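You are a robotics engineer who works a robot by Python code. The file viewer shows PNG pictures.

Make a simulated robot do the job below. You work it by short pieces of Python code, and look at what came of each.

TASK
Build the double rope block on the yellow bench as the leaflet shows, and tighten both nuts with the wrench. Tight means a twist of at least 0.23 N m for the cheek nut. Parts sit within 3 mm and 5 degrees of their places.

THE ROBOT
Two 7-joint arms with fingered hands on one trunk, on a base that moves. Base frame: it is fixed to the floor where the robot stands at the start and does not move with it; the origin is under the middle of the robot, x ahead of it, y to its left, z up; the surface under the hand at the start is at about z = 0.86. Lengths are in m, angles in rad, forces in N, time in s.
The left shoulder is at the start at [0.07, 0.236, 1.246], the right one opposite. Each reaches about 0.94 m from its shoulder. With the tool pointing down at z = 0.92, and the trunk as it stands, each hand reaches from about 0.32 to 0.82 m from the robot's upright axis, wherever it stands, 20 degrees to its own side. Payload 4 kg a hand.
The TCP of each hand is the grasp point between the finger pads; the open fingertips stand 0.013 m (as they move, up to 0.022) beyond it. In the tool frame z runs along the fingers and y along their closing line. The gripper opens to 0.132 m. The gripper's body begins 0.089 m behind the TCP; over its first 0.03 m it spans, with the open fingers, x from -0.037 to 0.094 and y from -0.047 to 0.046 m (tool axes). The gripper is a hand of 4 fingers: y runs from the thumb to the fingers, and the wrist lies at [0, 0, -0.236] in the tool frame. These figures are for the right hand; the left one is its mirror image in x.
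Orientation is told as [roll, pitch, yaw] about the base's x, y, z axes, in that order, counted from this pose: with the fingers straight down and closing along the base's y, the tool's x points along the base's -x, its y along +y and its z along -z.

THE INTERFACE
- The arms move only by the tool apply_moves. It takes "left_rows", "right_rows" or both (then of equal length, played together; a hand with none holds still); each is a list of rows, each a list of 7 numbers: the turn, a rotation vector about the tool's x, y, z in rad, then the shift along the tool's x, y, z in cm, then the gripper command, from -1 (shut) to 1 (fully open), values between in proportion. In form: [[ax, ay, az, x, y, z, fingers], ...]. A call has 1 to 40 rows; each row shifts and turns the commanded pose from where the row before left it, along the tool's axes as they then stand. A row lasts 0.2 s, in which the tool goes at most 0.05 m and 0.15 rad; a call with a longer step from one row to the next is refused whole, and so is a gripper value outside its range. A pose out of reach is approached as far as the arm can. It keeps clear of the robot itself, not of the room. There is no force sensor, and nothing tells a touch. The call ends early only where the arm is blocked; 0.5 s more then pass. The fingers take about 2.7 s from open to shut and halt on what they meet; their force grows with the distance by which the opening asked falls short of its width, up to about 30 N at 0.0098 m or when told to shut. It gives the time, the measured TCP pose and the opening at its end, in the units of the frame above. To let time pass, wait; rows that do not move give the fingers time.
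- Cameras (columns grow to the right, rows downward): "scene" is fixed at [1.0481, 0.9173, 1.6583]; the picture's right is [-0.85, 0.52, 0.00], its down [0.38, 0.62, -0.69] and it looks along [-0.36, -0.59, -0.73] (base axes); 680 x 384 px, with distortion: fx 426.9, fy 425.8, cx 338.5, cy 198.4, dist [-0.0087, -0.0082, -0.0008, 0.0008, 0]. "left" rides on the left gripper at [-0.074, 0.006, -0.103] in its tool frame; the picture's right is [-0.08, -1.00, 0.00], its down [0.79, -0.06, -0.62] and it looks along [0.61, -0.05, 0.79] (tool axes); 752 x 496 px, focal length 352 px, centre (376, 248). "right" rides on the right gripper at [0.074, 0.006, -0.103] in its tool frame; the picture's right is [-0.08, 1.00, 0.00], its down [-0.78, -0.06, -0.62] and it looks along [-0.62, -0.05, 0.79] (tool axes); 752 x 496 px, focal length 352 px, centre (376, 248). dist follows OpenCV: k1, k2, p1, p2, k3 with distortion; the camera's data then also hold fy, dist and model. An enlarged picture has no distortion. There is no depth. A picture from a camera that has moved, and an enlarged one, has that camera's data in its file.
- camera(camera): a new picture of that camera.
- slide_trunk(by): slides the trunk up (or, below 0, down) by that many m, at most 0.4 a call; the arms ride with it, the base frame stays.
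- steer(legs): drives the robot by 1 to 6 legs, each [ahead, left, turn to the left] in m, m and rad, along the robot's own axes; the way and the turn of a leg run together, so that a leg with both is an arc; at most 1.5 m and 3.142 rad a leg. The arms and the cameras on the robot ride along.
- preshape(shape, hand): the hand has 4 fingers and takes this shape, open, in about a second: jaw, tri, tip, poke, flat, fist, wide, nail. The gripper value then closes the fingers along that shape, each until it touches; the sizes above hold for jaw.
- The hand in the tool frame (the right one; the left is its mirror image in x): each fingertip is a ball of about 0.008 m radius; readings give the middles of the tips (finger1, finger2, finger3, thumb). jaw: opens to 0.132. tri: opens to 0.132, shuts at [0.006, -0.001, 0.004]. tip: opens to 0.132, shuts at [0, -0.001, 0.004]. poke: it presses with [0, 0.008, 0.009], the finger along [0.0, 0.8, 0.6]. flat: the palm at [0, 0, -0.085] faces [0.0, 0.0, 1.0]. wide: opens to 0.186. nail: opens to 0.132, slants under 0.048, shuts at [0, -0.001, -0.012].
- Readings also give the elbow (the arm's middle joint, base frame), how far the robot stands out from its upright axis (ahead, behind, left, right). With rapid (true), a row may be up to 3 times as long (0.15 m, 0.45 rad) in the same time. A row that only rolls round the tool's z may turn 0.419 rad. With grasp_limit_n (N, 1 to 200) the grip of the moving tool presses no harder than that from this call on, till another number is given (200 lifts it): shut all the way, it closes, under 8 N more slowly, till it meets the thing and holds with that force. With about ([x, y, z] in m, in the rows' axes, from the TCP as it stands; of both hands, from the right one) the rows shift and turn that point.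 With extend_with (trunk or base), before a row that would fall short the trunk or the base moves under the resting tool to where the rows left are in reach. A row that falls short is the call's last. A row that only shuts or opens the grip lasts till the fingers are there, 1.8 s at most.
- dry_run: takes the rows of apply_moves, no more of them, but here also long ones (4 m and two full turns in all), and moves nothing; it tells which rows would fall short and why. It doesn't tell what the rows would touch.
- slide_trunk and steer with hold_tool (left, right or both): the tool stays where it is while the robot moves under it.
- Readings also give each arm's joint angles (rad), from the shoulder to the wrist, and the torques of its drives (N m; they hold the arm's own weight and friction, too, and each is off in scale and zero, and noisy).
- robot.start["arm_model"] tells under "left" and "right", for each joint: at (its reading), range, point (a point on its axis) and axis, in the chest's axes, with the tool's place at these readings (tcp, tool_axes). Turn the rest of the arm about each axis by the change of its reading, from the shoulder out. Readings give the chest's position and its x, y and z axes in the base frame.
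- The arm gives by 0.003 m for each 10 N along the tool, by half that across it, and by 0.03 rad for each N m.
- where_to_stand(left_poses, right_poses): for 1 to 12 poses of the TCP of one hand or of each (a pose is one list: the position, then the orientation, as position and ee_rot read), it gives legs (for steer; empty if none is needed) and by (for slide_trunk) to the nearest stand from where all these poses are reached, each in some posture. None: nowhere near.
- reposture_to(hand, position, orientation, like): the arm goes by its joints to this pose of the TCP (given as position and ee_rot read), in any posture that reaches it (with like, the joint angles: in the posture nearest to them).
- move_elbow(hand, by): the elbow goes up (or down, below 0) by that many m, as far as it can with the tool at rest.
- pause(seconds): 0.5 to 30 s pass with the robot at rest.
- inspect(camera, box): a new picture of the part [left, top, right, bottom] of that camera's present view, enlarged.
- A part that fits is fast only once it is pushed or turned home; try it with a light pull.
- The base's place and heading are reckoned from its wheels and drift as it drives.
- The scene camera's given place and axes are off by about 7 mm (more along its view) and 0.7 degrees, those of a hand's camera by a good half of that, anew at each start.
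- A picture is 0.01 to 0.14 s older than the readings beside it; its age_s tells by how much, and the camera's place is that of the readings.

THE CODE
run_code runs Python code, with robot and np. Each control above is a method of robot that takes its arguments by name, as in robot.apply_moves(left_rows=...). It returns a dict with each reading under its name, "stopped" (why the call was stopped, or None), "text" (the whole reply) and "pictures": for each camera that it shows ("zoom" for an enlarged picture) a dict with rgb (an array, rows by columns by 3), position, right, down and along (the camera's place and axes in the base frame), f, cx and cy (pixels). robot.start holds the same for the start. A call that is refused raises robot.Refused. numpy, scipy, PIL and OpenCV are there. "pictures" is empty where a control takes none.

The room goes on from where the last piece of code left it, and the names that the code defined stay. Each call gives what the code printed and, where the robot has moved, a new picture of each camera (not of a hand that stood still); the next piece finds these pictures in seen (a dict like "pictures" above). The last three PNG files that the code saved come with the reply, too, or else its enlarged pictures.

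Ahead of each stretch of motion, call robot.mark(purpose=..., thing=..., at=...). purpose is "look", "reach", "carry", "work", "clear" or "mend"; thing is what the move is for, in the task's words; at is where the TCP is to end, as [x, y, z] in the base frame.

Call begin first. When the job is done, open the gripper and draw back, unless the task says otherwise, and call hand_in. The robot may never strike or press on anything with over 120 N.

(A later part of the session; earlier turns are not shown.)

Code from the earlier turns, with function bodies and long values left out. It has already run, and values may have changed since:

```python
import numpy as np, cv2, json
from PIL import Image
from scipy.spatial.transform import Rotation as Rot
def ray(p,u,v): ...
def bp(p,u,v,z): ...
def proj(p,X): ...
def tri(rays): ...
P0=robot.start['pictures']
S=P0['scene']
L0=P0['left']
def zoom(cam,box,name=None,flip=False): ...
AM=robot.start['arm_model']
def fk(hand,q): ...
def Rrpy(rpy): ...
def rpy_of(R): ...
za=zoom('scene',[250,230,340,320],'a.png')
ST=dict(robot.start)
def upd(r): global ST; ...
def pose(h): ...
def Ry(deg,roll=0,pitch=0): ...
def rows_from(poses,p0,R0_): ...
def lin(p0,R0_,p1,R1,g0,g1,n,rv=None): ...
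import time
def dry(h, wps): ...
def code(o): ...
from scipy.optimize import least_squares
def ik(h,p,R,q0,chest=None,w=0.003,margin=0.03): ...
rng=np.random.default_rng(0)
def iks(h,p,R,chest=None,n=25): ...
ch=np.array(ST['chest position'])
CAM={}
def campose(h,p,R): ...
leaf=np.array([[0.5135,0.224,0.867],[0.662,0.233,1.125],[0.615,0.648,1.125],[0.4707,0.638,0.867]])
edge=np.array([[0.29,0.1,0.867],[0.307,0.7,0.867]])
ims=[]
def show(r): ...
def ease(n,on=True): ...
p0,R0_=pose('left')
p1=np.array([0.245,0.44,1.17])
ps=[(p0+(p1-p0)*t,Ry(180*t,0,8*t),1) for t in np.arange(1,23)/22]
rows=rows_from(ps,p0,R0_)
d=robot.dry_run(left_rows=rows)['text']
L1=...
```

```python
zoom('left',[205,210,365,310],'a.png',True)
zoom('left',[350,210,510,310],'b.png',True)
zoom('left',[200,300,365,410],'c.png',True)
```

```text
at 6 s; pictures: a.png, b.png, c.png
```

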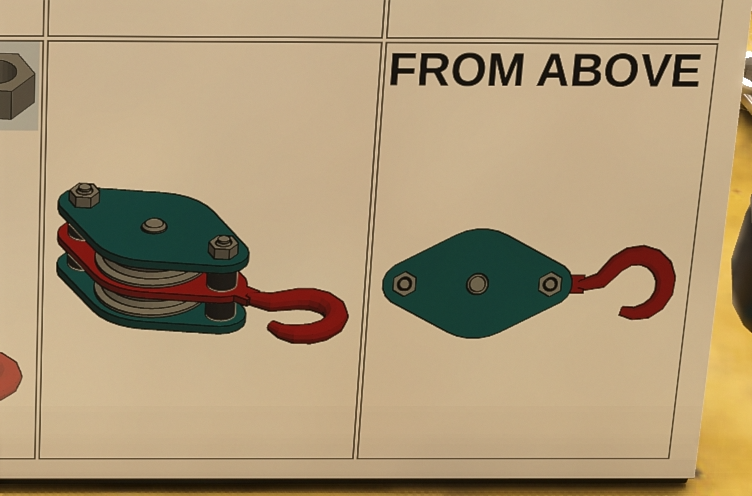

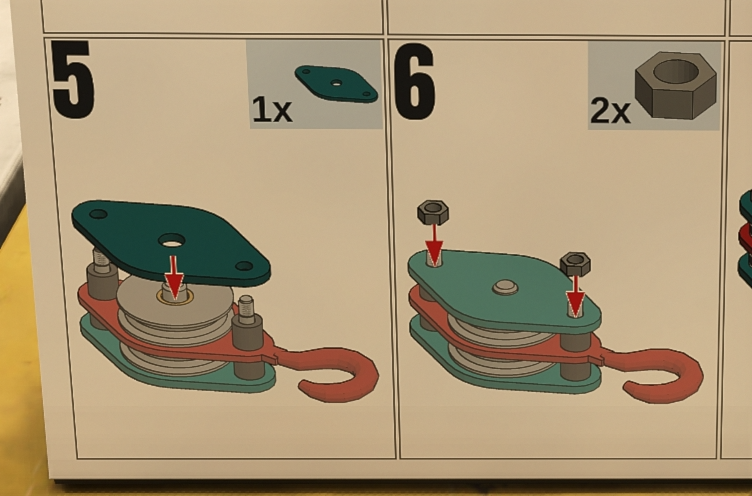

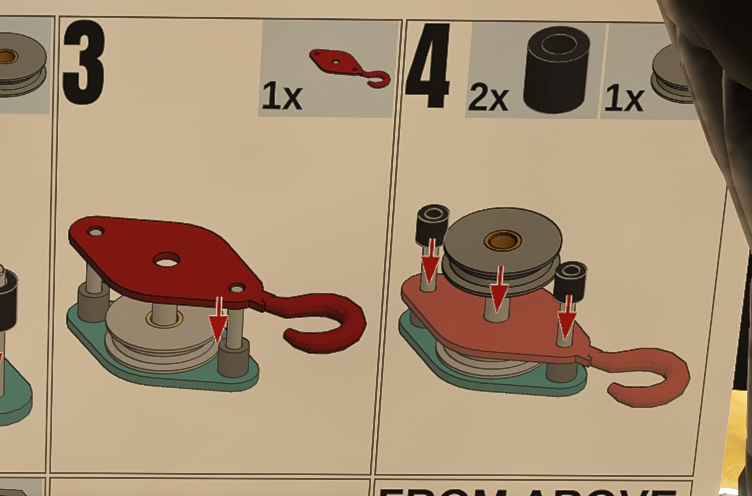

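```python
ZA1=zoom('left',[310,95,445,190],'a.png')
zoom('left',[400,0,620,110],'b.png')
zoom('left',[0,0,260,200],'c.png')
for z in [0,0.1,0.2,0.3,0.4,0.5]:
    print(z,[bp(L1,u,v,z)[:2] for u,v in [(135,0),(150,33),(455,20),(447,63),(470,0),(525,70),(590,83)]])
```

```text
0 [array([ 0.453 , -0.2843]), array([ 0.5399, -0.2729]), array([0.429 , 0.6849]), array([0.5529, 0.6875]), array([0.3749, 0.7172]), array([0.5538, 0.9543]), array([0.5774, 1.1932])]
0.1 [array([ 0.4294, -0.2275]), array([ 0.5094, -0.217 ]), array([0.4073, 0.665 ]), array([0.5214, 0.6674]), array([0.3575, 0.6948]), array([0.5222, 0.9131]), array([0.5439, 1.1331])]
0.2 [array([ 0.4058, -0.1707]), array([ 0.4789, -0.1612]), array([0.3856, 0.6451]), array([0.4899, 0.6473]), array([0.34  , 0.6724]), array([0.4906, 0.8719]), array([0.5104, 1.073 ])]
0.3 [array([ 0.3821, -0.114 ]), array([ 0.4484, -0.1053]), array([0.3638, 0.6252]), array([0.4583, 0.6273]), array([0.3226, 0.6499]), array([0.459 , 0.8307]), array([0.477 , 1.0129])]
0.4 [array([ 0.3585, -0.0572]), array([ 0.4179, -0.0494]), array([0.3421, 0.6054]), array([0.4268, 0.6072]), array([0.3052, 0.6275]), array([0.4274, 0.7895]), array([0.4435, 0.9528])]
0.5 [array([ 0.3349, -0.0004]), array([0.3874, 0.0065]), array([0.3204, 0.5855]), array([0.3953, 0.5871]), array([0.2877, 0.6051]), array([0.3958, 0.7483]), array([0.4101, 0.8928])]
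at 6 s; pictures: a.png, b.png, c.png
```

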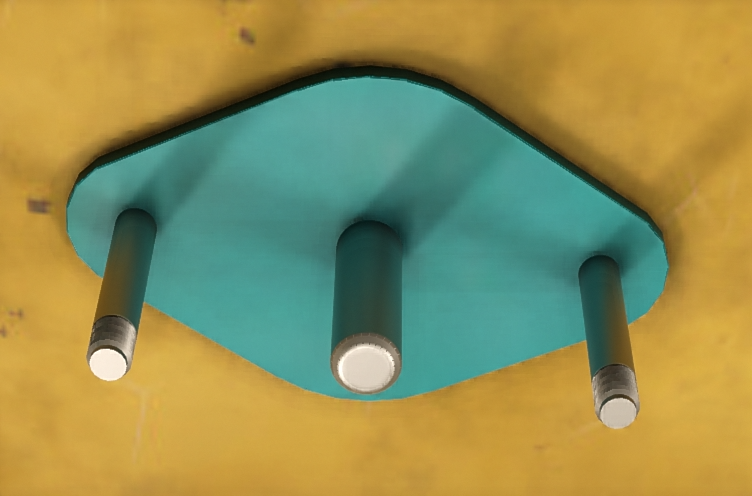

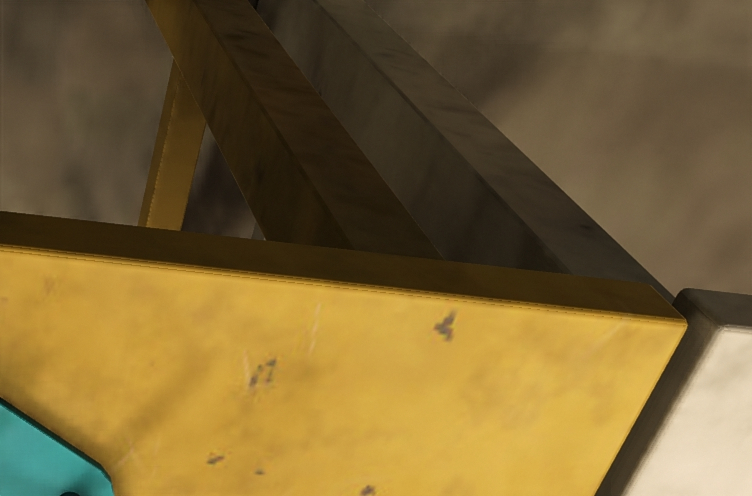

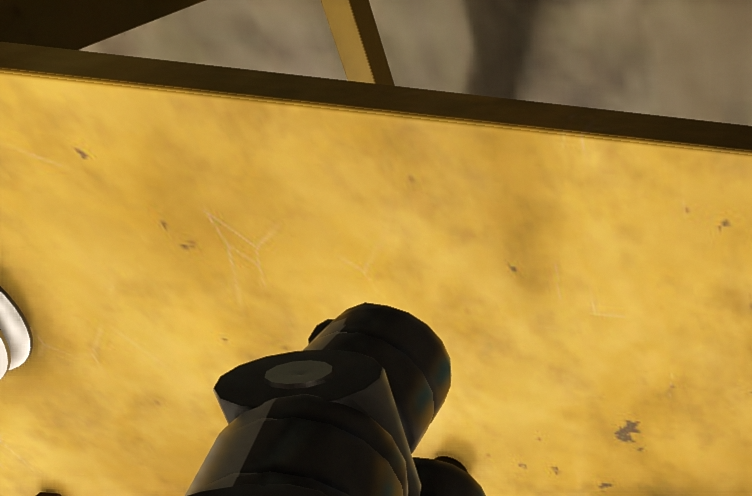

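```python
# leaflet top edge: plane through the L1 edge line, cut by scene rays
zt=zoom('left',[210,400,500,460],'a.png')
o,d1=ray(L1,240,431.5);_,d2=ray(L1,470,434);n=np.cross(d1,d2)
zs1=zoom('scene',[310,90,350,120]);zs2=zoom('scene',[460,205,500,235])
Image.fromarray(np.vstack([zs1['rgb'],zs2['rgb']])).save('b.png')
for uv in [(326.5,103.5),(478.5,219.5)]:
    a,d=ray(S,*uv);print('top',a+d*((o-a)@n)/(d@n))
print('bottom',bp(L1,217,210,0.869),bp(L1,499,210,0.869))
zl=zoom('left',[400,0,620,110])
for uv in [(150,10),(262,235),(205,10),(348,248),(255,10),(440,255)]:
    o,d=ray(zl,*uv);print(uv,o[:2],np.degrees(np.arctan2(d[1],d[0])))
print('corner',bp(zl,688,322,0.867),bp(zl,0,250,0.867))
zf=zoom('left',[100,130,220,260],'c.png')
```

```text
top [0.6577 0.2279 1.1219]
top [0.6146 0.6486 1.1248]
bottom [0.503  0.2227 0.869 ] [0.4682 0.6312 0.869 ]
(150, 10) [0.1544 0.4336] 41.633273535994064
(262, 235) [0.1544 0.4336] 41.189088626513104
(205, 10) [0.1544 0.4336] 48.03537982168059
(348, 248) [0.1544 0.4336] 47.140773272403706
(255, 10) [0.1544 0.4336] 52.87520132400456
(440, 255) [0.1544 0.4336] 52.5502313193301
corner [0.2979 0.6908 0.867 ] [0.2936 0.4655 0.867 ]
at 6 s; pictures: a.png, b.png, c.png
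```

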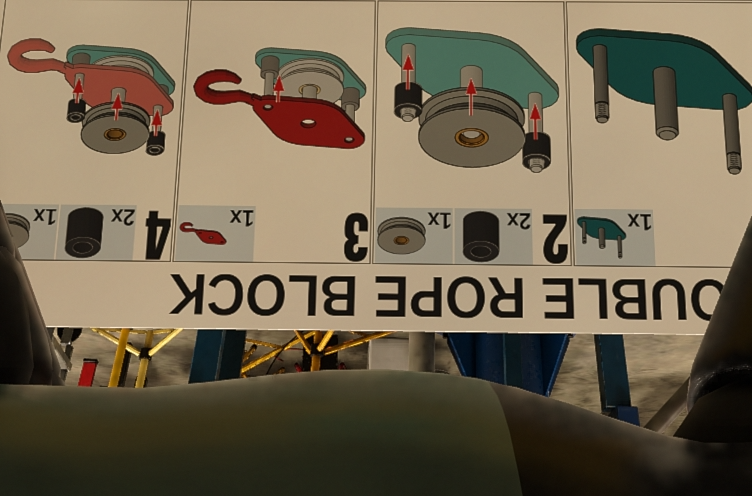

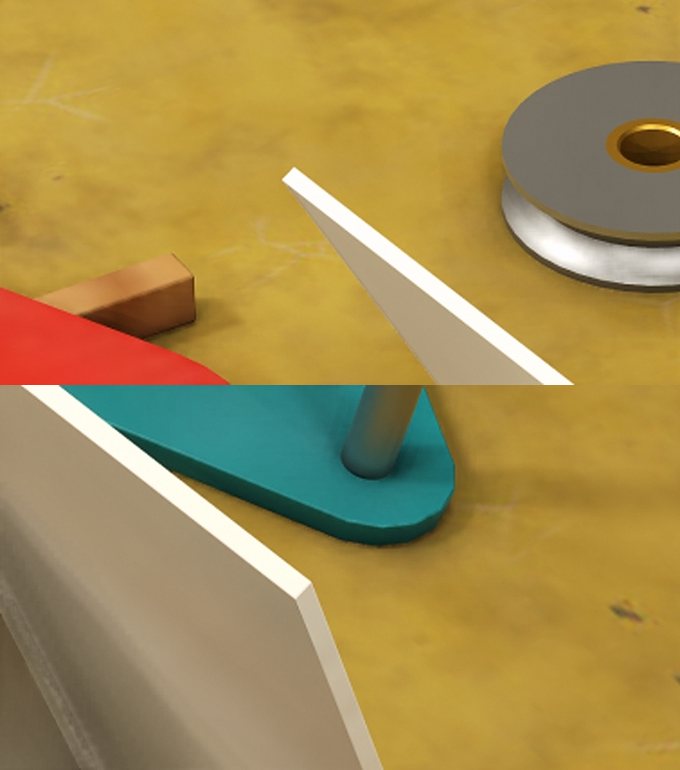

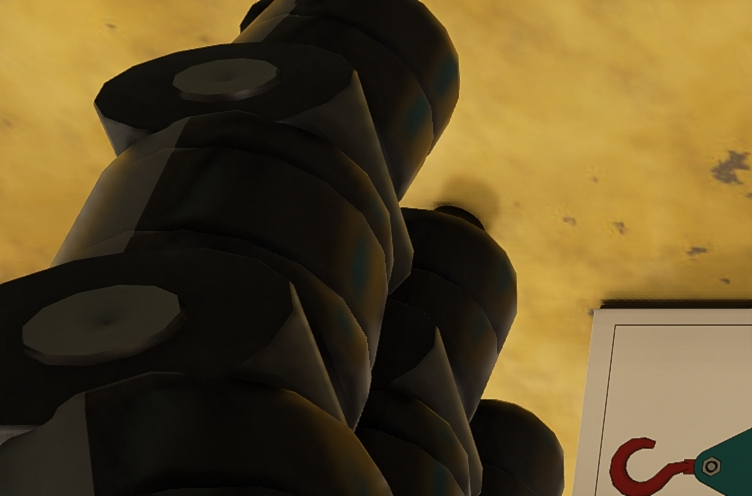

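```python
print('sp4',bp(zf,462,215,0.872),'sp3',bp(za if False else S,358.5,128.5,0.887))
LT=np.array([[0.660,0.228,1.125],[0.617,0.649,1.125]]);LB=np.array([[0.505,0.223,0.867],[0.468,0.636,0.867]])
LP=np.array([ (LB[0]*(1-u)+LB[1]*u)*(1-v)+(LT[0]*(1-u)+LT[1]*u)*v for u in np.linspace(0,1,43) for v in np.linspace(0,1,16)])
def Rz(a): return Rot.from_euler('z',a).as_matrix()
def segd(P,a,b):
    t=np.clip((P-a)@(b-a)/((b-a)@(b-a)),0,1);return np.linalg.norm(P-a-t[:,None]*(b-a),axis=1).min()
def armpts(h,q,stand):
    bx,by,hd,dz=stand;_,_,pp,_=fk(h,q)
    return (Rz(hd)@(pp+[0.004,0.003,1.245+dz]).T).T+[bx,by,0]
def clear(h,q,stand):
    pp=armpts(h,q,stand);return min(segd(LP,pp[3],pp[4]),segd(LP,pp[4],pp[5]))
def to_rob(p,R,stand):
    bx,by,hd,dz=stand;return Rz(-hd)@(np.array(p)-[bx,by,0])-[0,0,dz],Rz(-hd)@R
def swivels(h,p,R,stand):
    p2,R2=to_rob(p,R,stand);out=[]
    for j5 in [-1.3,-0.9,-0.5,0,0.5,0.9,1.3]:
        rg=np.array(AM[h]['range']);lo,hi=rg[:,0]+.02,rg[:,1]-.02;lo[6],hi[6]=-9,9
        def f(q):
            a,b,_,_=fk(h,q);return np.r_[a+[0.004,0.003,1.245]-p2,0.3*(b[:,2]-R2[:,2]),0.1*(q[4]-j5),1e-3*q[6]]
        sg=1 if h=='left' else -1
        q0=np.array([1.7,0.1,sg*2.2 if j5*sg>=0 else sg*2.5,1.0,j5,0.8,0])
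        s=least_squares(f,np.clip(q0,lo+.01,hi-.01),bounds=(lo,hi),max_nfev=60)
        if np.linalg.norm(s.fun[:7])<0.002: out.append((j5,round(clear(h,s.x,stand),3)))
    return out
far={'nut2':[0.76,0.345,0.878],'nut1':[0.784,0.249,0.878],'spL':[0.76,0.50,0.885],'shL':[0.798,0.61,0.88],'spR':[0.807,-0.026,0.885]}
for stand in [(0.1,0.3,0,0.0),(0.15,0.3,0,0.0),(0.15,0.3,0,0.12),(0.1,0.28,0.35,0.08)]:
    print(stand)
    for k,p in far.items():
        for h in (['left','right'] if k=='nut2' else ['left'] if k[-1]=='L' else ['right']):
            print('  ',k,h,swivels(h,p,Ry(0),stand))
```

```text
sp4 [0.4615 0.1875 0.872 ] sp3 [0.4712 0.0857 0.887 ]
(0.1, 0.3, 0, 0.0)
   nut2 left []
   nut2 right [(-0.9, np.float64(0.06))]
   nut1 right [(-1.3, np.float64(0.07)), (-0.9, np.float64(0.074))]
   spL left [(0.9, np.float64(0.102))]
   shL left [(0.9, np.float64(0.102)), (1.3, np.float64(0.092))]
   spR right [(-1.3, np.float64(0.216))]
(0.15, 0.3, 0, 0.0)
   nut2 left []
   nut2 right [(-1.3, np.float64(0.089)), (-0.9, np.float64(0.083))]
   nut1 right [(-1.3, np.float64(0.101)), (-0.9, np.float64(0.095))]
   spL left []
   shL left [(0.9, np.float64(0.126)), (1.3, np.float64(0.109))]
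   spR right [(-1.3, np.float64(0.278)), (-0.9, np.float64(0.26))]
(0.15, 0.3, 0, 0.12)
   nut2 left []
   nut2 right [(-1.3, np.float64(0.097)), (-0.9, np.float64(0.09))]
   nut1 right [(-1.3, np.float64(0.11)), (-0.9, np.float64(0.105))]
   spL left []
   shL left [(0.9, np.float64(0.139)), (1.3, np.float64(0.118))]
   spR right [(-1.3, np.float64(0.289)), (-0.9, np.float64(0.266))]
(0.1, 0.28, 0.35, 0.08)
   nut2 left []
   nut2 right [(-1.3, np.float64(0.103)), (-0.9, np.float64(0.099))]
   nut1 right [(-1.3, np.float64(0.118)), (-0.9, np.float64(0.113))]
   spL left []
   shL left []
   spR right [(-1.3, np.float64(0.293)), (-0.9, np.float64(0.272))]
at 6 s; pictures: none, as the robot has not moved
```

```python
def sols(h,p,R,stand,n=14):
    p2,R2=to_rob(p,R,stand)
    return iks(h,p2,R2,[0.004,0.003,1.245],n)
for stand in [(0.15,0.3,0,0.1)]:
    for k,h,p in [('spL','left',far['spL']),('shL','left',far['shL']),('nut2','right',far['nut2']),('A','left',[0.38,0.45,0.9]),('A+','right',[0.38,0.505,0.9]),('shR','right',[0.39,-0.06,0.88])]:
        print(k,h)
        for q in sols(h,p,Ry(90),stand): print('  ',np.round(q,2),round(clear(h,q,stand),3),armpts(h,q,stand)[3])
```

```text
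spL left
   [ 0.49  0.01 -0.18  1.36  0.34 -1.86  2.97] 0.004 [0.4115 0.5344 1.0541]
   [ 0.56  0.07 -0.38  1.27  0.88 -1.9   2.58] 0.003 [0.4307 0.5482 1.0679]
   [ 0.59  0.08 -0.43  1.24  1.01 -1.92  2.48] 0.003 [0.4375 0.5507 1.0732]
   [ 0.65  0.1  -0.53  1.15  1.27 -1.98  2.29] 0.002 [0.4526 0.5549 1.0863]
   [ 0.65  0.1  -0.53  1.15  1.27 -1.98  2.29] 0.002 [0.4527 0.5549 1.0864]
   [ 0.65  0.1  -0.53  1.15  1.27 -1.98  2.29] 0.002 [0.4526 0.5549 1.0863]
   [ 1.67  0.33 -2.33  1.27 -0.89  0.29 -0.57] 0.122 [0.5567 0.6284 1.3572]
   [ 1.61  0.37 -2.2   1.24 -0.99  0.22 -0.64] 0.124 [0.5538 0.6387 1.3406]
   [ 1.23  0.44 -1.4   1.08 -1.44 -0.28 -0.98] 0.098 [0.5307 0.6568 1.2417]
shL left
   [ 1.22 -0.22  1.27  0.7   1.44 -0.38  1.17] 0.095 [0.548  0.4886 1.2358]
   [ 1.67 -0.11  2.54  1.06  0.72  0.5   0.44] 0.138 [0.5685 0.5146 1.355 ]
   [ 0.87 -0.   -0.02  0.7   1.44 -1.59  1.72] 0.009 [0.5063 0.5357 1.146 ]
   [ 0.87 -0.   -0.02  0.7   1.44 -1.59  1.72] 0.009 [0.5063 0.5357 1.146 ]
   [ 0.87 -0.   -0.02  0.7   1.44 -1.59  1.72] 0.009 [0.5062 0.5357 1.1459]
   [ 0.64  0.09 -0.05  1.1   0.57 -1.76  2.57] 0.004 [0.4518 0.5663 1.0866]
   [ 1.67  0.37 -2.54  1.06 -0.74  0.49 -0.71] 0.138 [0.5513 0.6465 1.353 ]
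   [ 1.57  0.44 -2.26  0.98 -0.97  0.36 -0.92] 0.136 [0.5454 0.6614 1.3263]
   [ 1.18  0.46 -1.18  0.7  -1.44 -0.38 -1.42] 0.094 [0.5254 0.665  1.2359]
nut2 right
   [ 0.7  -0.36 -0.49  0.86  0.76 -1.66  2.97] 0.002 [0.449  0.2015 1.1198]
   [ 1.61 -0.3  -2.54  0.87 -0.75  0.6  -0.15] 0.086 [0.5476 0.1853 1.3318]
   [ 1.25 -0.28 -1.32  0.31 -1.36 -0.41 -1.07] 0.09 [0.5321 0.1906 1.2514]
   [ 1.34 -0.27 -1.78  0.44 -1.31  0.03 -0.83] 0.097 [0.5365 0.1884 1.2641]
   [ 1.53 -0.27 -2.33  0.76 -0.97  0.48 -0.37] 0.092 [0.5481 0.1793 1.3095]
   [ 1.39 -0.26 -1.96  0.54 -1.24  0.19 -0.7 ] 0.097 [0.5411 0.1829 1.2746]
   [ 1.41 -0.26 -2.02  0.58 -1.21  0.24 -0.65] 0.097 [0.5425 0.1815 1.279 ]
A left
A+ right
shR right
   [ 1.8   0.02  2.54  2.4   0.66 -0.46 -0.51] 0.337 [0.5639 0.0392 1.3999]
   [-0.59  0.44  0.01  2.39  1.13 -1.98  2.3 ] 0.342 [ 0.0714 -0.0829  1.0667]
   [-0.47  1.26 -0.02  2.38 -1.42 -0.56 -0.88] 0.365 [ 0.2003 -0.2652  1.2351]
   [-0.47  1.27 -0.03  2.38 -1.4  -0.55 -0.88] 0.365 [ 0.2026 -0.2666  1.2389]
   [ 1.23  1.53 -1.93  2.39 -1.07 -0.5  -0.83] 0.365 [ 0.2593 -0.2805  1.3192]
   [ 1.23  1.53 -1.93  2.39 -1.07 -0.5  -0.83] 0.365 [ 0.2592 -0.2805  1.3191]
at 6 s; pictures: none, as the robot has not moved
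```

```python
def best(h,p,R,stand):
    p2,R2=to_rob(p,R,stand);out=[]
    for q0 in [[1.3,0.2,-1.5,1.0,-1.4,0,0],[1.6,0.2,-2.3,1.2,-0.9,0.3,0],[1.5,0.9,-1.9,2.2,-1.3,-0.2,0]]:
        q,e=ik(h,p2,R2,np.array(q0),[0.004,0.003,1.245],w=0.002)
        if e<0.002: out.append((np.round(q,2).tolist(),round(float(clear(h,q,stand)),3)))
    return out
G=(0.12,0.28,np.radians(25))
items=[('spL','right',far['spL'],45,[0,0.06,0.12]),('nut2','right',far['nut2'],45,[0.1]),('spR','right',far['spR'],0,[0.1]),('sp3','right',[0.471,0.086,0.885],90,[0.12,0.18]),('sp3up','right',[0.471,0.086,0.96],90,[0.12,0.18]),('shR','right',[0.39,-0.06,0.88],90,[0.12,0.18]),('A+','right',[0.38,0.505,0.95],90,[0.06,0.15]),('A-','right',[0.38,0.396,0.98],90,[0.06,0.15]),('A','left',[0.38,0.45,0.96],90,[0.06,0.15])]
for k,h,p,y,dzs in items:
    for dz in dzs:
        print(k,h,dz)
        for o in best(h,p,Ry(y),(*G,dz)): print('    ',o)
```

```text
spL right 0
     ([1.54, -0.05, -1.79, 0.54, -1.44, 0.18, 0.26], 0.091)
     ([1.68, -0.04, -2.18, 0.77, -1.2, 0.51, 0.52], 0.097)
     ([1.61, -0.04, -2.02, 0.67, -1.32, 0.38, 0.4], 0.096)
spL right 0.06
     ([1.44, -0.13, -1.9, 0.37, -1.34, 0.24, 0.2], 0.099)
     ([1.56, -0.08, -2.25, 0.66, -1.11, 0.51, 0.52], 0.101)
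     ([1.53, -0.09, -2.16, 0.6, -1.18, 0.45, 0.44], 0.101)
spL right 0.12
     ([1.39, -0.2, -2.36, 0.38, -1.05, 0.6, 0.46], 0.093)
     ([1.44, -0.17, -2.44, 0.51, -0.95, 0.62, 0.59], 0.095)
     ([1.45, -0.16, -2.45, 0.53, -0.94, 0.63, 0.61], 0.095)
nut2 right 0.1
     ([1.27, 0.47, -1.52, 1.11, -1.37, -0.2, 0.26], 0.103)
     ([1.59, 0.4, -2.18, 1.24, -1.0, 0.2, 0.54], 0.108)
     ([1.41, 0.47, -1.81, 1.17, -1.23, -0.01, 0.37], 0.112)
spR right 0.1
     ([1.15, 1.16, -1.43, 1.16, -1.28, -0.06, 0.42], 0.294)
     ([1.66, 1.11, -2.27, 1.26, -0.99, 0.22, 0.64], 0.286)
     ([1.4, 1.16, -1.83, 1.21, -1.16, 0.08, 0.51], 0.292)
sp3 right 0.12
     ([1.01, 1.4, -1.76, 2.4, -1.09, -0.59, -0.27], 0.213)
     ([1.68, 1.29, -2.54, 2.41, -0.9, -0.57, -0.24], 0.213)
     ([1.3, 1.38, -2.08, 2.4, -1.03, -0.59, -0.26], 0.213)
sp3 right 0.18
     ([0.92, 1.31, -1.85, 2.24, -0.87, -0.65, -0.43], 0.213)
     ([1.48, 1.17, -2.54, 2.25, -0.66, -0.61, -0.34], 0.213)
     ([1.19, 1.28, -2.16, 2.24, -0.79, -0.63, -0.4], 0.213)
sp3up right 0.12
sp3up right 0.18
     ([1.04, 1.41, -1.74, 2.44, -1.14, -0.57, -0.23], 0.244)
     ([1.74, 1.32, -2.54, 2.45, -0.96, -0.55, -0.2], 0.244)
     ([1.33, 1.4, -2.06, 2.44, -1.09, -0.56, -0.22], 0.244)
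shR right 0.12
     ([0.86, 1.94, -2.07, 2.4, -0.46, -0.53, -1.08], 0.365)
     ([1.1, 2.0, -2.22, 2.4, -0.57, -0.54, -1.1], 0.365)
     ([1.16, 2.02, -2.25, 2.4, -0.61, -0.54, -1.11], 0.365)
shR right 0.18
     ([0.73, 1.72, -2.11, 2.24, -0.24, -0.55, -1.08], 0.365)
     ([1.12, 1.78, -2.43, 2.24, -0.32, -0.56, -1.12], 0.365)
     ([1.06, 1.76, -2.38, 2.24, -0.31, -0.56, -1.11], 0.365)
A+ right 0.06
     ([1.58, -0.09, -1.71, 1.88, -1.44, -0.03, 0.84], 0.198)
     ([1.8, -0.14, -1.9, 1.92, -1.16, 0.1, 0.91], 0.247)
     ([1.58, -0.09, -1.71, 1.88, -1.44, -0.03, 0.84], 0.198)
A+ right 0.15
     ([1.33, -0.09, -1.77, 1.74, -1.44, -0.27, 0.7], 0.205)
     ([1.6, -0.18, -2.04, 1.79, -1.1, -0.07, 0.82], 0.247)
     ([1.36, -0.09, -1.8, 1.74, -1.4, -0.24, 0.71], 0.213)
A- right 0.06
     ([1.66, 0.13, -1.69, 2.32, -1.44, -0.0, 1.04], 0.215)
     ([1.93, 0.07, -1.91, 2.34, -1.1, 0.06, 1.08], 0.272)
     ([1.66, 0.13, -1.69, 2.32, -1.44, -0.0, 1.04], 0.215)
A- right 0.15
     ([1.42, 0.13, -1.82, 2.18, -1.44, -0.27, 0.92], 0.22)
     ([1.71, 0.02, -2.08, 2.21, -1.08, -0.17, 0.98], 0.272)
     ([1.42, 0.13, -1.82, 2.18, -1.44, -0.27, 0.92], 0.22)
A left 0.06
     ([1.61, 0.28, -1.73, 2.33, -1.44, -0.07, 0.03], 0.257)
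     ([1.95, 0.17, -2.05, 2.35, -1.02, -0.0, 0.08], 0.257)
     ([1.63, 0.28, -1.75, 2.33, -1.41, -0.07, 0.04], 0.257)
A left 0.15
     ([1.35, 0.29, -1.81, 2.17, -1.44, -0.34, -0.12], 0.257)
     ([1.75, 0.1, -2.22, 2.21, -0.95, -0.2, -0.02], 0.257)
     ([1.43, 0.27, -1.89, 2.18, -1.35, -0.31, -0.1], 0.257)
at 6 s; pictures: none, as the robot has not moved
```

```python
print({k:v for k,v in zl.items() if k!='rgb'});print({k:v for k,v in L1.items() if k!='rgb'})
print({k:v for k,v in zs1.items() if k!='rgb'})
import pickle,os
VIEWS={}
def mosaic(cam,k=3,box=None):
    base=robot.camera(camera=cam)['pictures'][cam];H,W=base['rgb'].shape[:2]
    if box is None: box=[0,0,W,H]
    tw,th=W/k,H/k
    f=base['f']*k;cx=(base['cx']-box[0])*k;cy=(base['cy']-box[1])*k
    Wo,Ho=int((box[2]-box[0])*k),int((box[3]-box[1])*k)
    out=np.zeros((Ho,Wo,3),np.uint8);done=np.zeros((Ho,Wo),np.float32)
    nx=int(np.ceil((box[2]-box[0])/(tw*0.93)));ny=int(np.ceil((box[3]-box[1])/(th*0.93)))
    for x0 in np.linspace(box[0],max(box[0],box[2]-tw),nx):
        for y0 in np.linspace(box[1],max(box[1],box[3]-th),ny):
            z=zoom(cam,[round(x0),round(y0),min(W,round(x0+tw)),min(H,round(y0+th))])
            Rb=np.array([base['right'],base['down'],base['along']]);Rzm=np.array([z['right'],z['down'],z['along']])
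            Kz=np.array([[z['f'],0,z['cx']+PO],[0,z.get('fy',z['f']),z['cy']+PO],[0,0,1]]);Ko=np.array([[f,0,cx],[0,f,cy],[0,0,1]])
            Hm=Ko@np.linalg.inv(Kz)
            w=cv2.warpPerspective(z['rgb'],Hm,(Wo,Ho),flags=cv2.INTER_LINEAR)
            h_,w_=z['rgb'].shape[:2];yy,xx=np.mgrid[:h_,:w_]
            m=np.minimum(np.minimum(xx,w_-1-xx),np.minimum(yy,h_-1-yy)).astype(np.float32)
            m=cv2.warpPerspective(m,Hm,(Wo,Ho));sel=m>done;out[sel]=w[sel];done[sel]=m[sel]
    v=dict(rgb=out,position=np.array(z['position']),right=np.array(z['right']),down=np.array(z['down']),along=np.array(z['along']),f=f,cx=cx,cy=cy,cam=cam)
    return v
PO=-0.5
for i in range(3):
    c=robot.camera(camera='right');p=c['pictures']['right'];print(p['position'],p['along'],c.get('right_position'),c.get('right_ee_rot'))
t=time.time();v=mosaic('right',3);print(time.time()-t,v['rgb'].shape)
Image.fromarray(v['rgb']).save('a.png')
```

```text
{'position': array([0.1544, 0.4336, 1.2643]), 'right': array([-0.0756,  0.9971, -0.011 ]), 'down': array([0.6926, 0.0605, 0.7189]), 'along': array([ 0.7174,  0.0467, -0.695 ]), 'f': 1204.7, 'cx': -82.0, 'cy': 847.7, 'age_s': 0.047}
{'position': array([0.1544, 0.4336, 1.2643]), 'right': array([-0.0756,  0.9971, -0.011 ]), 'down': array([0.6926, 0.0605, 0.7189]), 'along': array([ 0.7174,  0.0467, -0.695 ]), 'f': 352.5, 'cx': 376.0, 'cy': 248.0, 'age_s': 0.047}
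{'position': array([1.0481, 0.9173, 1.6583]), 'right': array([-0.8533,  0.5214,  0.    ]), 'down': array([ 0.3793,  0.6208, -0.6861]), 'along': array([-0.3577, -0.5855, -0.7275]), 'f': 5453.2, 'cx': 448.8, 'cy': 1388.6, 'age_s': 0.066}
[0.4718 0.0553 1.208 ] [ 0.6131 -0.0486 -0.7886] None None
[0.4718 0.0553 1.208 ] [ 0.6131 -0.0486 -0.7886] None None
[0.4718 0.0553 1.208 ] [ 0.6131 -0.0486 -0.7886] None None
27.378790140151978 (1488, 2256, 3)
at 6 s; pictures: none, as the robot has not moved
```

```python
def fix(p,cam):
    q=dict(p);q['cx']=p['cx']-0.5;q['cy']=p['cy']-0.5;q['cam']=cam;return q
def tag(v,h):
    v['tcp']=np.array(ST[h+'_position']);v['R']=Rrpy(ST[h+'_ee_rot']);v['base']=list(ST['robot x, y, heading']);return v
VIEWS['R0']=tag(v,'right')
VIEWS['L1']=tag(mosaic('left',3,[0,0,752,330]),'left')
VIEWS['S0']=mosaic('scene',4,[195,70,575,384])
l0=fix(L0,'left');l0['tcp']=np.array(robot.start['left_position']);l0['R']=Rrpy(robot.start['left_ee_rot']);VIEWS['L0']=l0
def ortho(v,z,x0=0.28,x1=0.87,y0=-0.23,y1=0.72,res=0.0005):
    xs=np.arange(x1,x0,-res);ys=np.arange(y1,y0,-res)
    X=np.stack(np.broadcast_arrays(xs[:,None],ys[None,:],z),-1)
    uv=proj(v,X).astype(np.float32);uv[((X-v['position'])@v['along'])<0.02]=-10
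    return cv2.remap(v['rgb'],uv[...,0],uv[...,1],cv2.INTER_LINEAR)
def save(name,im,mx=1500):
    s=min(1,mx/max(im.shape[:2]))
    Image.fromarray(cv2.resize(im,None,fx=s,fy=s,interpolation=cv2.INTER_AREA) if s<1 else im).save(name)
os_=[ortho(VIEWS[k],0.865) for k in ['S0','R0','L1','L0']]
save('a.png',np.vstack([np.hstack(os_[:2]),np.hstack(os_[2:])]))
# pixel convention check
b=robot.camera(camera='right')['pictures']['right'];m=VIEWS['R0']
Hm=np.array([[3,0,m['cx']-3*(b['cx']-0.5)],[0,3,m['cy']-3*(b['cy']-0.5)]],float)
up=cv2.warpAffine(b['rgb'],Hm,m['rgb'].shape[1::-1],flags=cv2.INTER_CUBIC)
g=lambda a:cv2.GaussianBlur(a[100:800,500:1500].mean(2).astype(np.float32),(0,0),2)
print(cv2.phaseCorrelate(g(up),g(m['rgb']),cv2.createHanningWindow((1000,700),cv2.CV_32F)))
```

```text
((0.017905323732179568, 0.11528291893398546), 0.9494617993248834)
at 6 s; pictures: a.png
```

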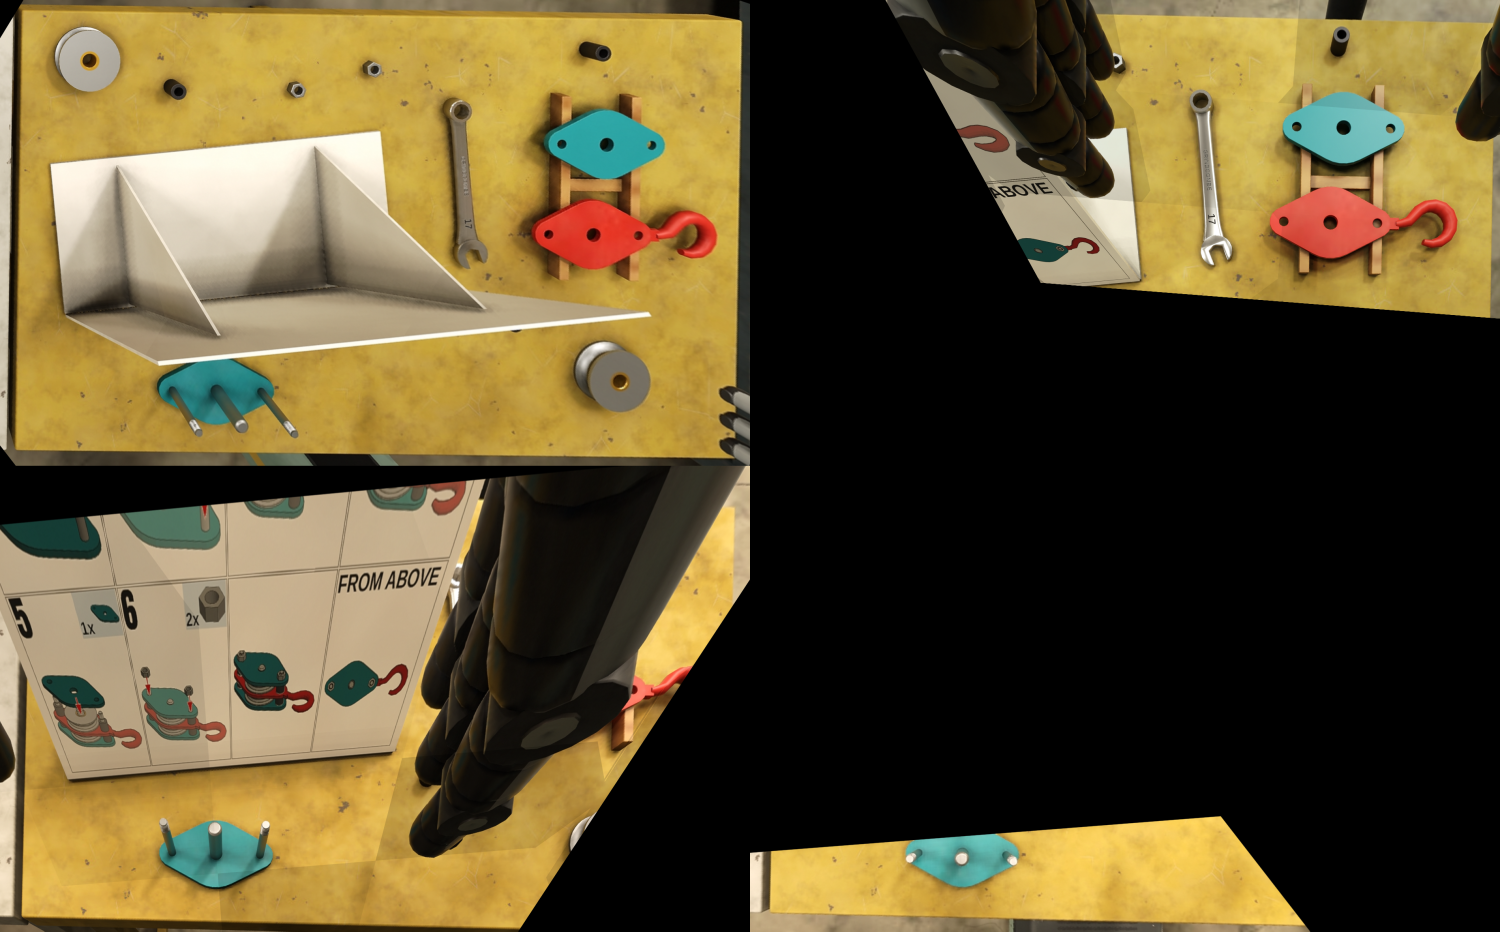

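```python
GRIP={'left':1.0,'right':1.0}
def gval(gap): return float(np.clip(2*gap/0.132-1,-1,1))
def cur_ang(h,yaw_hint=None):
    a=np.degrees(np.array(ST[h+'_ee_rot'],float))
    ref=YAW[h] if yaw_hint is None else yaw_hint
    a[2]+=360*np.round((ref-a[2])/360);return a      # roll,pitch,yaw
YAW={'left':180.,'right':0.}
def curve(h,wps,rnd=0.06):
    # wps: (pos, yaw or (roll,pitch,yaw), grip or None)
    V=[np.r_[ST[h+'_position'],cur_ang(h),GRIP[h]]]
    for p,a,g in wps:
        a=V[-1][3:6] if a is None else (np.array([0,0,a],float) if np.isscalar(a) else np.array(a,float))
        V.append(np.r_[V[-1][:3] if p is None else p,a,V[-1][6] if g is None else g])
    V=np.array(V,float);out=[V[0]]
    for i in range(1,len(V)-1):
        l0=np.linalg.norm(V[i,:3]-V[i-1,:3])+1e-9;l1=np.linalg.norm(V[i+1,:3]-V[i,:3])+1e-9
        a=V[i]+(V[i-1]-V[i])*min(0.5,rnd/l0);b=V[i]+(V[i+1]-V[i])*min(0.5,rnd/l1)
        out+=[(1-t)**2*a+2*t*(1-t)*V[i]+t*t*b for t in np.linspace(0,1,13)]
    out.append(V[-1]);return np.array(out)
def cost(C,v,w):
    d=np.diff(C,axis=0)
    return np.r_[0,np.cumsum(np.maximum.reduce([np.linalg.norm(d[:,:3],axis=1)/v,np.radians(np.linalg.norm(d[:,3:6],axis=1))/w,np.abs(d[:,6])/0.16,np.full(len(d),1e-9)]))]
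def sample(C,s,n):
    k=min(2.5,n/3);t=np.arange(1,n+1)
    vel=np.minimum(1,np.minimum(t,n+1-t)/(k+1e-9)*0.9+0.05);u=np.cumsum(vel)/vel.sum()
    return np.array([np.interp(u*s[-1],s,C[:,j]) for j in range(7)]).T
def plan(v=0.04,w=0.135,rnd=0.06,n=None,**hw):
    Cs={h:curve(h,wp,rnd) for h,wp in hw.items()};ss={h:cost(C,v,w) for h,C in Cs.items()}
    if n is None: n=max(1,int(np.ceil(max(s[-1] for s in ss.values())))+ (2 if max(s[-1] for s in ss.values())>1 else 0))
    out={};ends={}
    for h in hw:
        Q=sample(Cs[h],ss[h],n);p,R=pose(h)
        out[h+'_rows']=rows_from([(q[:3],Rrpy(np.radians(q[3:6])),q[6]) for q in Q],p,R);ends[h]=Q
    return out,ends
def check(rows):
    n=len(next(iter(rows.values())))
    if n>40: return 'too many rows %d'%n
    return robot.dry_run(**rows)['text'].split('\n')[0]
def go(purpose,thing,v=0.04,w=0.135,rnd=0.06,n=None,dry_only=False,opts={},**hw):
    rows,ends=plan(v,w,rnd,n,**hw);d=check(rows)
    print(len(next(iter(rows.values()))),'rows:',d)
    if dry_only or 'every row' not in d: return None
    h=list(hw)[0];robot.mark(purpose=purpose,thing=thing,at=[round(float(x),4) for x in ends[h][-1][:3]])
    r=upd(robot.apply_moves(**rows,**opts))
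    for h in hw: YAW[h]=ends[h][-1][5];GRIP[h]=ends[h][-1][6]
    show(r);return r
print(bp(VIEWS['S0'],*proj(VIEWS['S0'],bp(S,354.5,101.5,0.885)),0.885))
r=go('reach','sheave',right=[([0.42,-0.045,1.06],60,0.7),([0.403,-0.052,0.99],80,gval(0.105))])
```

```text
[ 0.404  -0.0399  0.885 ]
13 rows: every row is in reach
left [0.2424 0.4394 1.1721] [  0.     7.79 179.91] gap 0.1317 q [0.82, 2.438, -0.312, 2.447, -1.323, 0.805, 0.538] elb [-0.0986, 0.4665, 1.4393]
right [ 0.4026 -0.0529  0.9903] [ 0.    0.11 79.98] gap 0.1041 q [2.224, 0.281, -2.094, 2.162, -0.967, 0.349, 0.428] elb [0.3505, -0.3043, 1.4405]
t 9.4 stopped None chest [0.0019, 0.0005, 1.2462] base [-0.0018, -0.0008, 0.003]
at 9 s; pictures: scene, right
```

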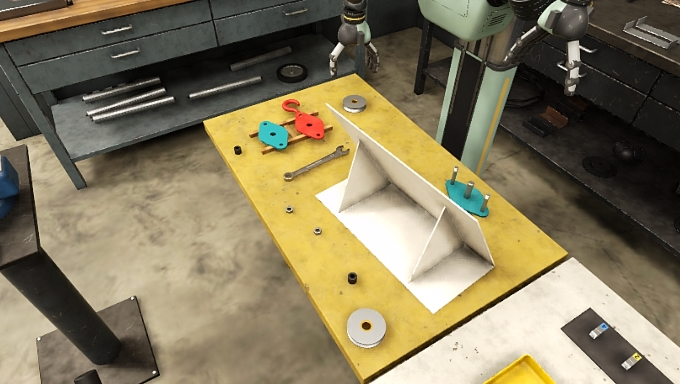

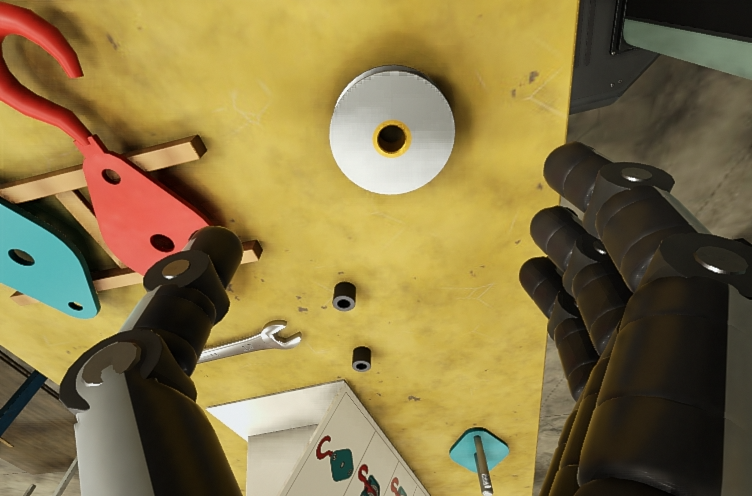

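```python
VIEWS['R1']=tag(mosaic('right',3,[0,0,600,496]),'right')
def benchmask(im):
    hsv=cv2.cvtColor(im,cv2.COLOR_RGB2HSV)
    m=((hsv[...,0]>17)&(hsv[...,0]<32)&(hsv[...,1]>125)&(hsv[...,2]>110)).astype(np.uint8)
    m=cv2.morphologyEx(m,cv2.MORPH_CLOSE,np.ones((13,13),np.uint8))
    return cv2.erode(m,np.ones((9,9),np.uint8))
def hp(im,s1=1.2,s2=8):
    g=np.log(im[...,:2].astype(np.float32).mean(2)+10)
    return cv2.GaussianBlur(g,(0,0),s1)-cv2.GaussianBlur(g,(0,0),s2)
OX,OY,ORES=0.87,0.72,0.0005
def match(va,vb,z,srch=30,half=24,step=24,thr=0.6):
    A,B=ortho(va,z),ortho(vb,z);ma,mb=benchmask(A),benchmask(B);a,b=hp(A),hp(B);out=[]
    k=np.ones((2*half+1,)*2,np.uint8);ea=cv2.erode(ma,k);eb=cv2.erode(mb,k)
    for i in range(half+srch,A.shape[0]-half-srch-1,step):
        for j in range(half+srch,A.shape[1]-half-srch-1,step):
            if not ea[i,j]: continue
            W=eb[i-srch:i+srch+1,j-srch:j+srch+1]
            if not W.any(): continue
            T=a[i-half:i+half+1,j-half:j+half+1]
            c=cv2.matchTemplate(b[i-half-srch:i+half+srch+1,j-half-srch:j+half+srch+1],T,cv2.TM_CCOEFF_NORMED)
            u,v=np.unravel_index(np.argmax(c*W),c.shape)
            if c[u,v]<thr or not W[u,v] or min(u,v)<1 or max(u,v)>2*srch-1: continue
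            du=0.5*(c[u-1,v]-c[u+1,v])/(c[u-1,v]-2*c[u,v]+c[u+1,v]);dv=0.5*(c[u,v-1]-c[u,v+1])/(c[u,v-1]-2*c[u,v]+c[u,v+1])
            if abs(du)>1 or abs(dv)>1: continue
            Xa=[OX-i*ORES,OY-j*ORES,z];Xb=[OX-(i+u-srch+du)*ORES,OY-(j+v-srch+dv)*ORES,z]
            out.append([*proj(va,Xa),*proj(vb,Xb),c[u,v],Xb[0]-Xa[0],Xb[1]-Xa[1]])
    return np.array(out).reshape(-1,7)
MATCH={}
import itertools
for a,b in itertools.combinations(['S0','R0','R1','L1','L0'],2):
    m=match(VIEWS[a],VIEWS[b],0.867,srch=36)
    print(a,b,len(m),np.median(m[:,4:],0) if len(m) else '',m[:,5:].std(0) if len(m) else '')
    if len(m)>3: MATCH[a,b]=m
save('a.png',VIEWS['R1']['rgb'])
```

```text
S0 R0 362 [ 0.9158 -0.0022 -0.0034] [0.0024 0.0021]
S0 R1 346 [ 0.8988 -0.0079 -0.0047] [0.0017 0.0016]
S0 L1 282 [ 0.8777 -0.0084 -0.0016] [0.0027 0.0051]
S0 L0 233 [ 0.9347 -0.0037  0.0055] [0.0024 0.0045]
R0 R1 92 [ 0.9457 -0.006  -0.0024] [0.0017 0.0014]
R0 L1 3 [ 0.7823 -0.0136  0.0099] [0.0017 0.002 ]
R0 L0 0  
R1 L1 342 [ 0.9256 -0.0024  0.0029] [0.002 0.004]
R1 L0 205 [0.9168 0.0038 0.0093] [0.0014 0.0039]
L1 L0 194 [0.8967 0.0055 0.0049] [0.0004 0.0008]
at 9 s; pictures: a.png
```

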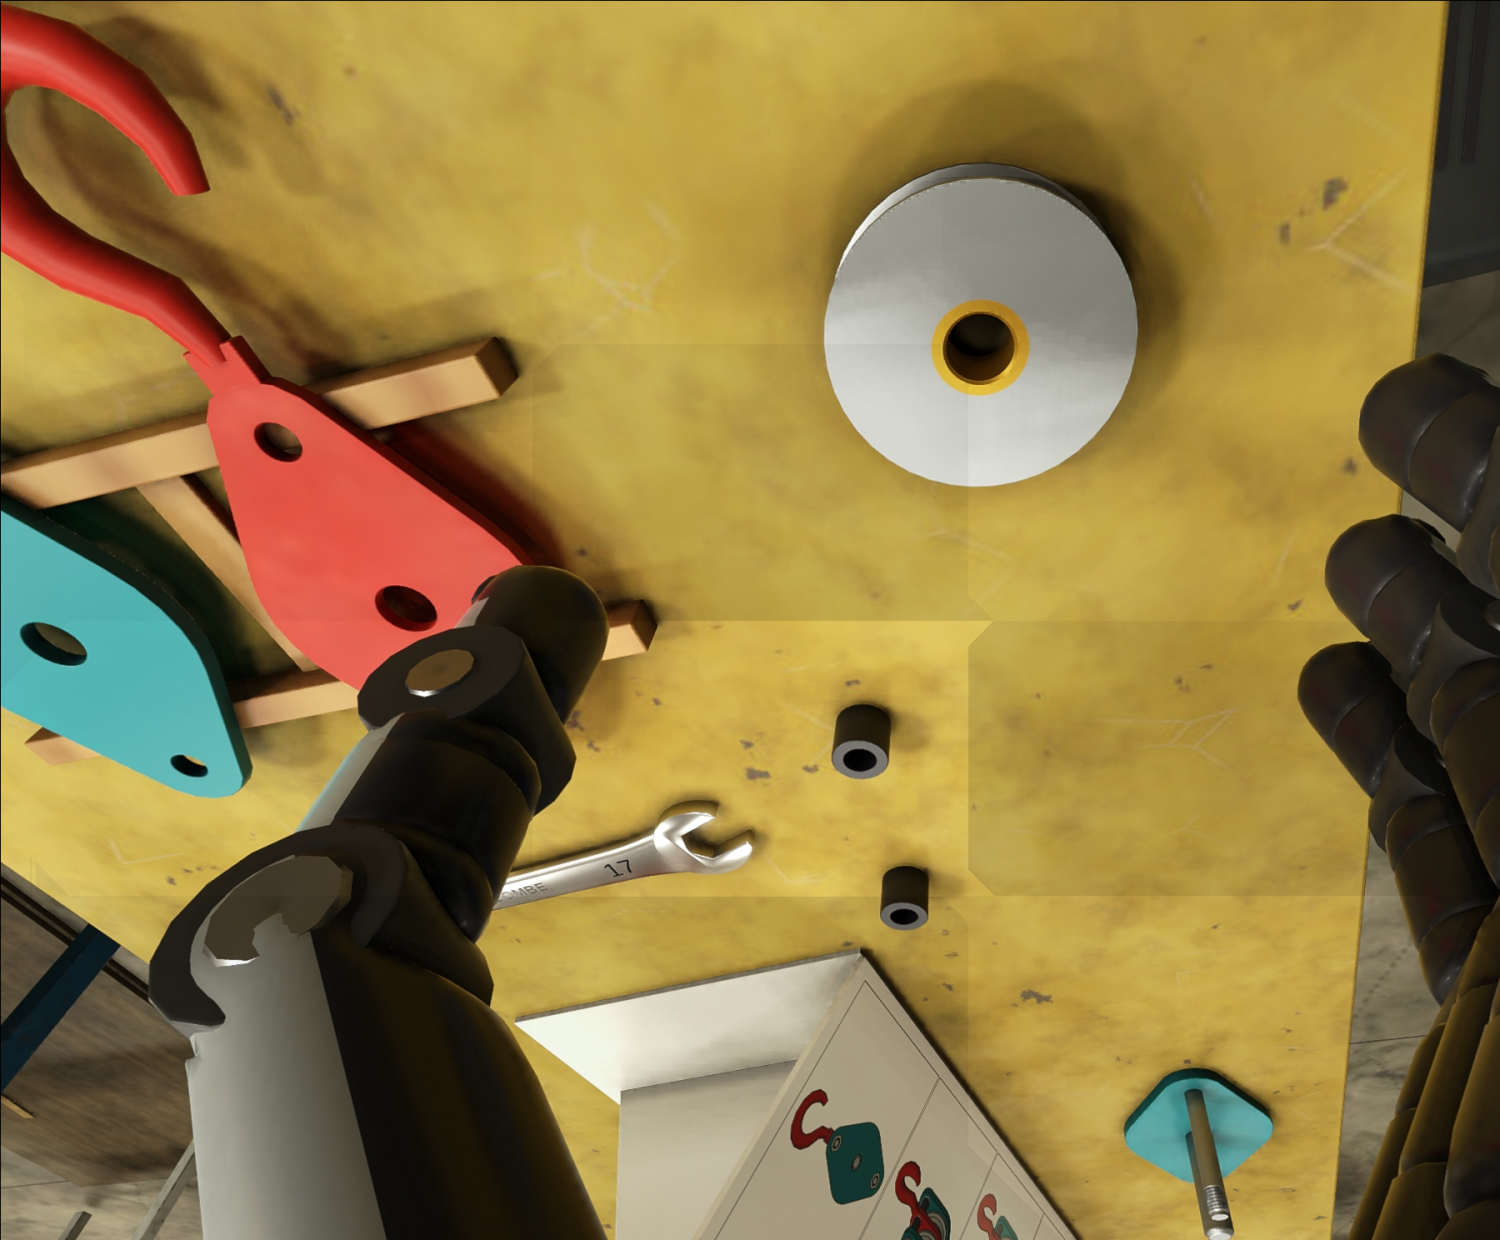

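```python
def Wof(v): return np.array([v['right'],v['down'],v['along']],float).T
def orthn(W): U,_,Vt=np.linalg.svd(W);return U@Vt
for k,v in VIEWS.items():
    v.setdefault('stand',0)
    if 'tcp' in v: print(k,v['R'].T@(v['position']-v['tcp']),(v['R'].T@Wof(v))[:,2],(v['R'].T@Wof(v))[:,0])
CAL=dict(scene=np.zeros(6),left=np.zeros(6),right=np.zeros(6),z=np.array([0.865]))
def corr(v,key=None,C=None):
    C=CAL if C is None else C
    W=orthn(Wof(v));o=np.array(v['position'],float);d=C[v['cam']].copy()
    if key is not None and ('v',key) in C: d=d+C['v',key]
    o=o+W@d[:3];W=W@Rot.from_rotvec(d[3:]).as_matrix()
    if v['cam']!='scene' and ('s',v.get('stand',0)) in C:
        s=C['s',v['stand']];c=np.array([0.4,0.4,0]);Q=Rz(s[2]);o=Q@(o-c)+c+[s[0],s[1],0];W=Q@W
    q=dict(v);q['position']=o;q['right'],q['down'],q['along']=W.T;return q
def bpv(v,uv,z):
    d=v['along']+np.outer((uv[:,0]-v['cx'])/v['f'],v['right'])+np.outer((uv[:,1]-v['cy'])/v.get('fy',v['f']),v['down'])
    return v['position']+d*((z-v['position'][2])/d[:,2])[:,None]
def BA(verbose=True):
    global CAL
    used=sorted({k for ab in MATCH for k in ab})
    keys=['scene','left','right','z']+[('v',k) for k in used if VIEWS[k]['cam']!='scene']+[('s',s) for s in sorted({VIEWS[k]['stand'] for k in used}) if s!=0]
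    sig={'scene':[.005]*3+[.008]*3,'left':[.003]*3+[.005]*3,'right':[.003]*3+[.005]*3,'z':[0.01]}
    sg=np.concatenate([sig[k] if k in sig else ([.0006]*3+[.0015]*3 if k[0]=='v' else [.01,.01,.02]) for k in keys])
    ln=[1 if k=='z' else 3 if k[0]=='s' and k!='scene' else 6 for k in keys];ix=np.r_[0,np.cumsum(ln)]
    x0=np.concatenate([CAL.get(k,np.zeros(l)) for k,l in zip(keys,ln)]);mu=np.zeros(len(x0));mu[ix[3]]=0.865
    un=lambda x:{k:x[ix[i]:ix[i+1]] for i,k in enumerate(keys)}
    def res(x,split=False):
        C=un(x);V={k:corr(VIEWS[k],k,C) for k in used};o={}
        for (a,b),m in MATCH.items(): o[a,b]=(bpv(V[a],m[:,:2],C['z'][0])-bpv(V[b],m[:,2:4],C['z'][0]))[:,:2]
        if split: return o
        r=np.concatenate([e.ravel() for e in o.values()])/0.0003
        r=np.sign(r)*np.sqrt(np.log1p(r*r))
        return np.r_[r*0.7,(x-mu)/sg]
    s=least_squares(res,x0,x_scale=sg,max_nfev=40);CAL={k:v.copy() for k,v in un(s.x).items()}
    sd=un(np.sqrt(np.diag(np.linalg.inv(s.jac.T@s.jac))))
    if verbose:
        for k in keys: print(k,np.round(CAL[k]*1000,2),'+-',np.round(sd[k]*1000,1))
        print({k:(len(e),round(float(np.median(np.linalg.norm(e,axis=1))*1000),2)) for k,e in res(s.x,True).items()})
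BA()
def CV(k): return corr(VIEWS[k],k)
for a,b in list(MATCH):
    MATCH[a,b]=match(CV(a),CV(b),CAL['z'][0],srch=5,step=32,thr=0.75)
BA()
```

```text
R0 [ 0.0748  0.0041 -0.1028] [-0.6146 -0.0476  0.7875] [-0.079   0.9969 -0.0013]
L1 [-0.0746  0.006  -0.1032] [ 0.6157 -0.0486  0.7864] [-0.078  -0.997  -0.0006]
L0 [-0.0732  0.0072 -0.1035] [ 0.613  -0.0462  0.7887] [-0.0776 -0.997   0.0017]
R1 [ 0.0754  0.0063 -0.1022] [-0.6153 -0.0483  0.7868] [-0.0772  0.997   0.0008]
scene [-3.08  5.15  0.73  4.14  2.65  4.55] +- [1.3 1.4 1.9 0.1 0.9 0.9]
left [ 3.52  2.99 -5.81 -0.93 -1.1  -4.27] +- [0.5 1.3 1.5 1.2 1.3 1.4]
right [-1.44 -4.34  2.06 -0.7  -4.24  0.31] +- [0.6 1.3 1.6 1.1 1.3 1.4]
z [860.93] +- [2.]
('v', 'L0') [ 0.21  0.34 -0.41 -0.81 -0.35 -0.13] +- [0.6 0.5 0.5 1.2 1.1 1. ]
('v', 'L1') [-0.07 -0.22  0.18  0.73  0.26 -0.26] +- [0.6 0.5 0.5 1.2 1.1 1. ]
('v', 'R0') [ 0.11 -0.49  0.2  -0.3  -1.04 -0.8 ] +- [0.6 0.6 0.5 1.1 1.1 1. ]
('v', 'R1') [-0.17  0.33 -0.12  0.27  0.67  0.82] +- [0.6 0.6 0.5 1.1 1.1 1. ]
{('S0', 'R0'): (362, 0.14), ('S0', 'R1'): (346, 0.17), ('S0', 'L1'): (282, 0.22), ('S0', 'L0'): (233, 0.18), ('R0', 'R1'): (92, 0.15), ('R1', 'L1'): (342, 0.19), ('R1', 'L0'): (205, 0.19), ('L1', 'L0'): (194, 0.18)}
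scene [-3.24  5.32  0.26  4.12  2.7   4.51] +- [1.3 1.4 1.9 0.2 0.9 0.9]
left [ 3.51  2.91 -5.86 -1.02 -1.06 -4.33] +- [0.5 1.4 1.5 1.2 1.3 1.4]
right [-1.49 -4.34  2.08 -0.68 -4.24  0.29] +- [0.6 1.3 1.6 1.1 1.3 1.4]
z [860.79] +- [2.]
('v', 'L0') [ 0.14  0.37 -0.41 -0.71 -0.44 -0.12] +- [0.6 0.5 0.5 1.2 1.1 1. ]
('v', 'L1') [-0.01 -0.26  0.17  0.63  0.35 -0.27] +- [0.6 0.5 0.5 1.2 1.1 1. ]
('v', 'R0') [ 0.1  -0.38  0.24 -0.25 -0.95 -0.79] +- [0.6 0.6 0.5 1.1 1.1 1. ]
('v', 'R1') [-0.16  0.21 -0.16  0.21  0.57  0.82] +- [0.6 0.6 0.5 1.1 1.1 1. ]
{('S0', 'R0'): (177, 0.1), ('S0', 'R1'): (176, 0.15), ('S0', 'L1'): (147, 0.15), ('S0', 'L0'): (128, 0.11), ('R0', 'R1'): (42, 0.1), ('R1', 'L1'): (177, 0.1), ('R1', 'L0'): (113, 0.14), ('L1', 'L0'): (107, 0.15)}
at 9 s; pictures: none, as the robot has not moved
```

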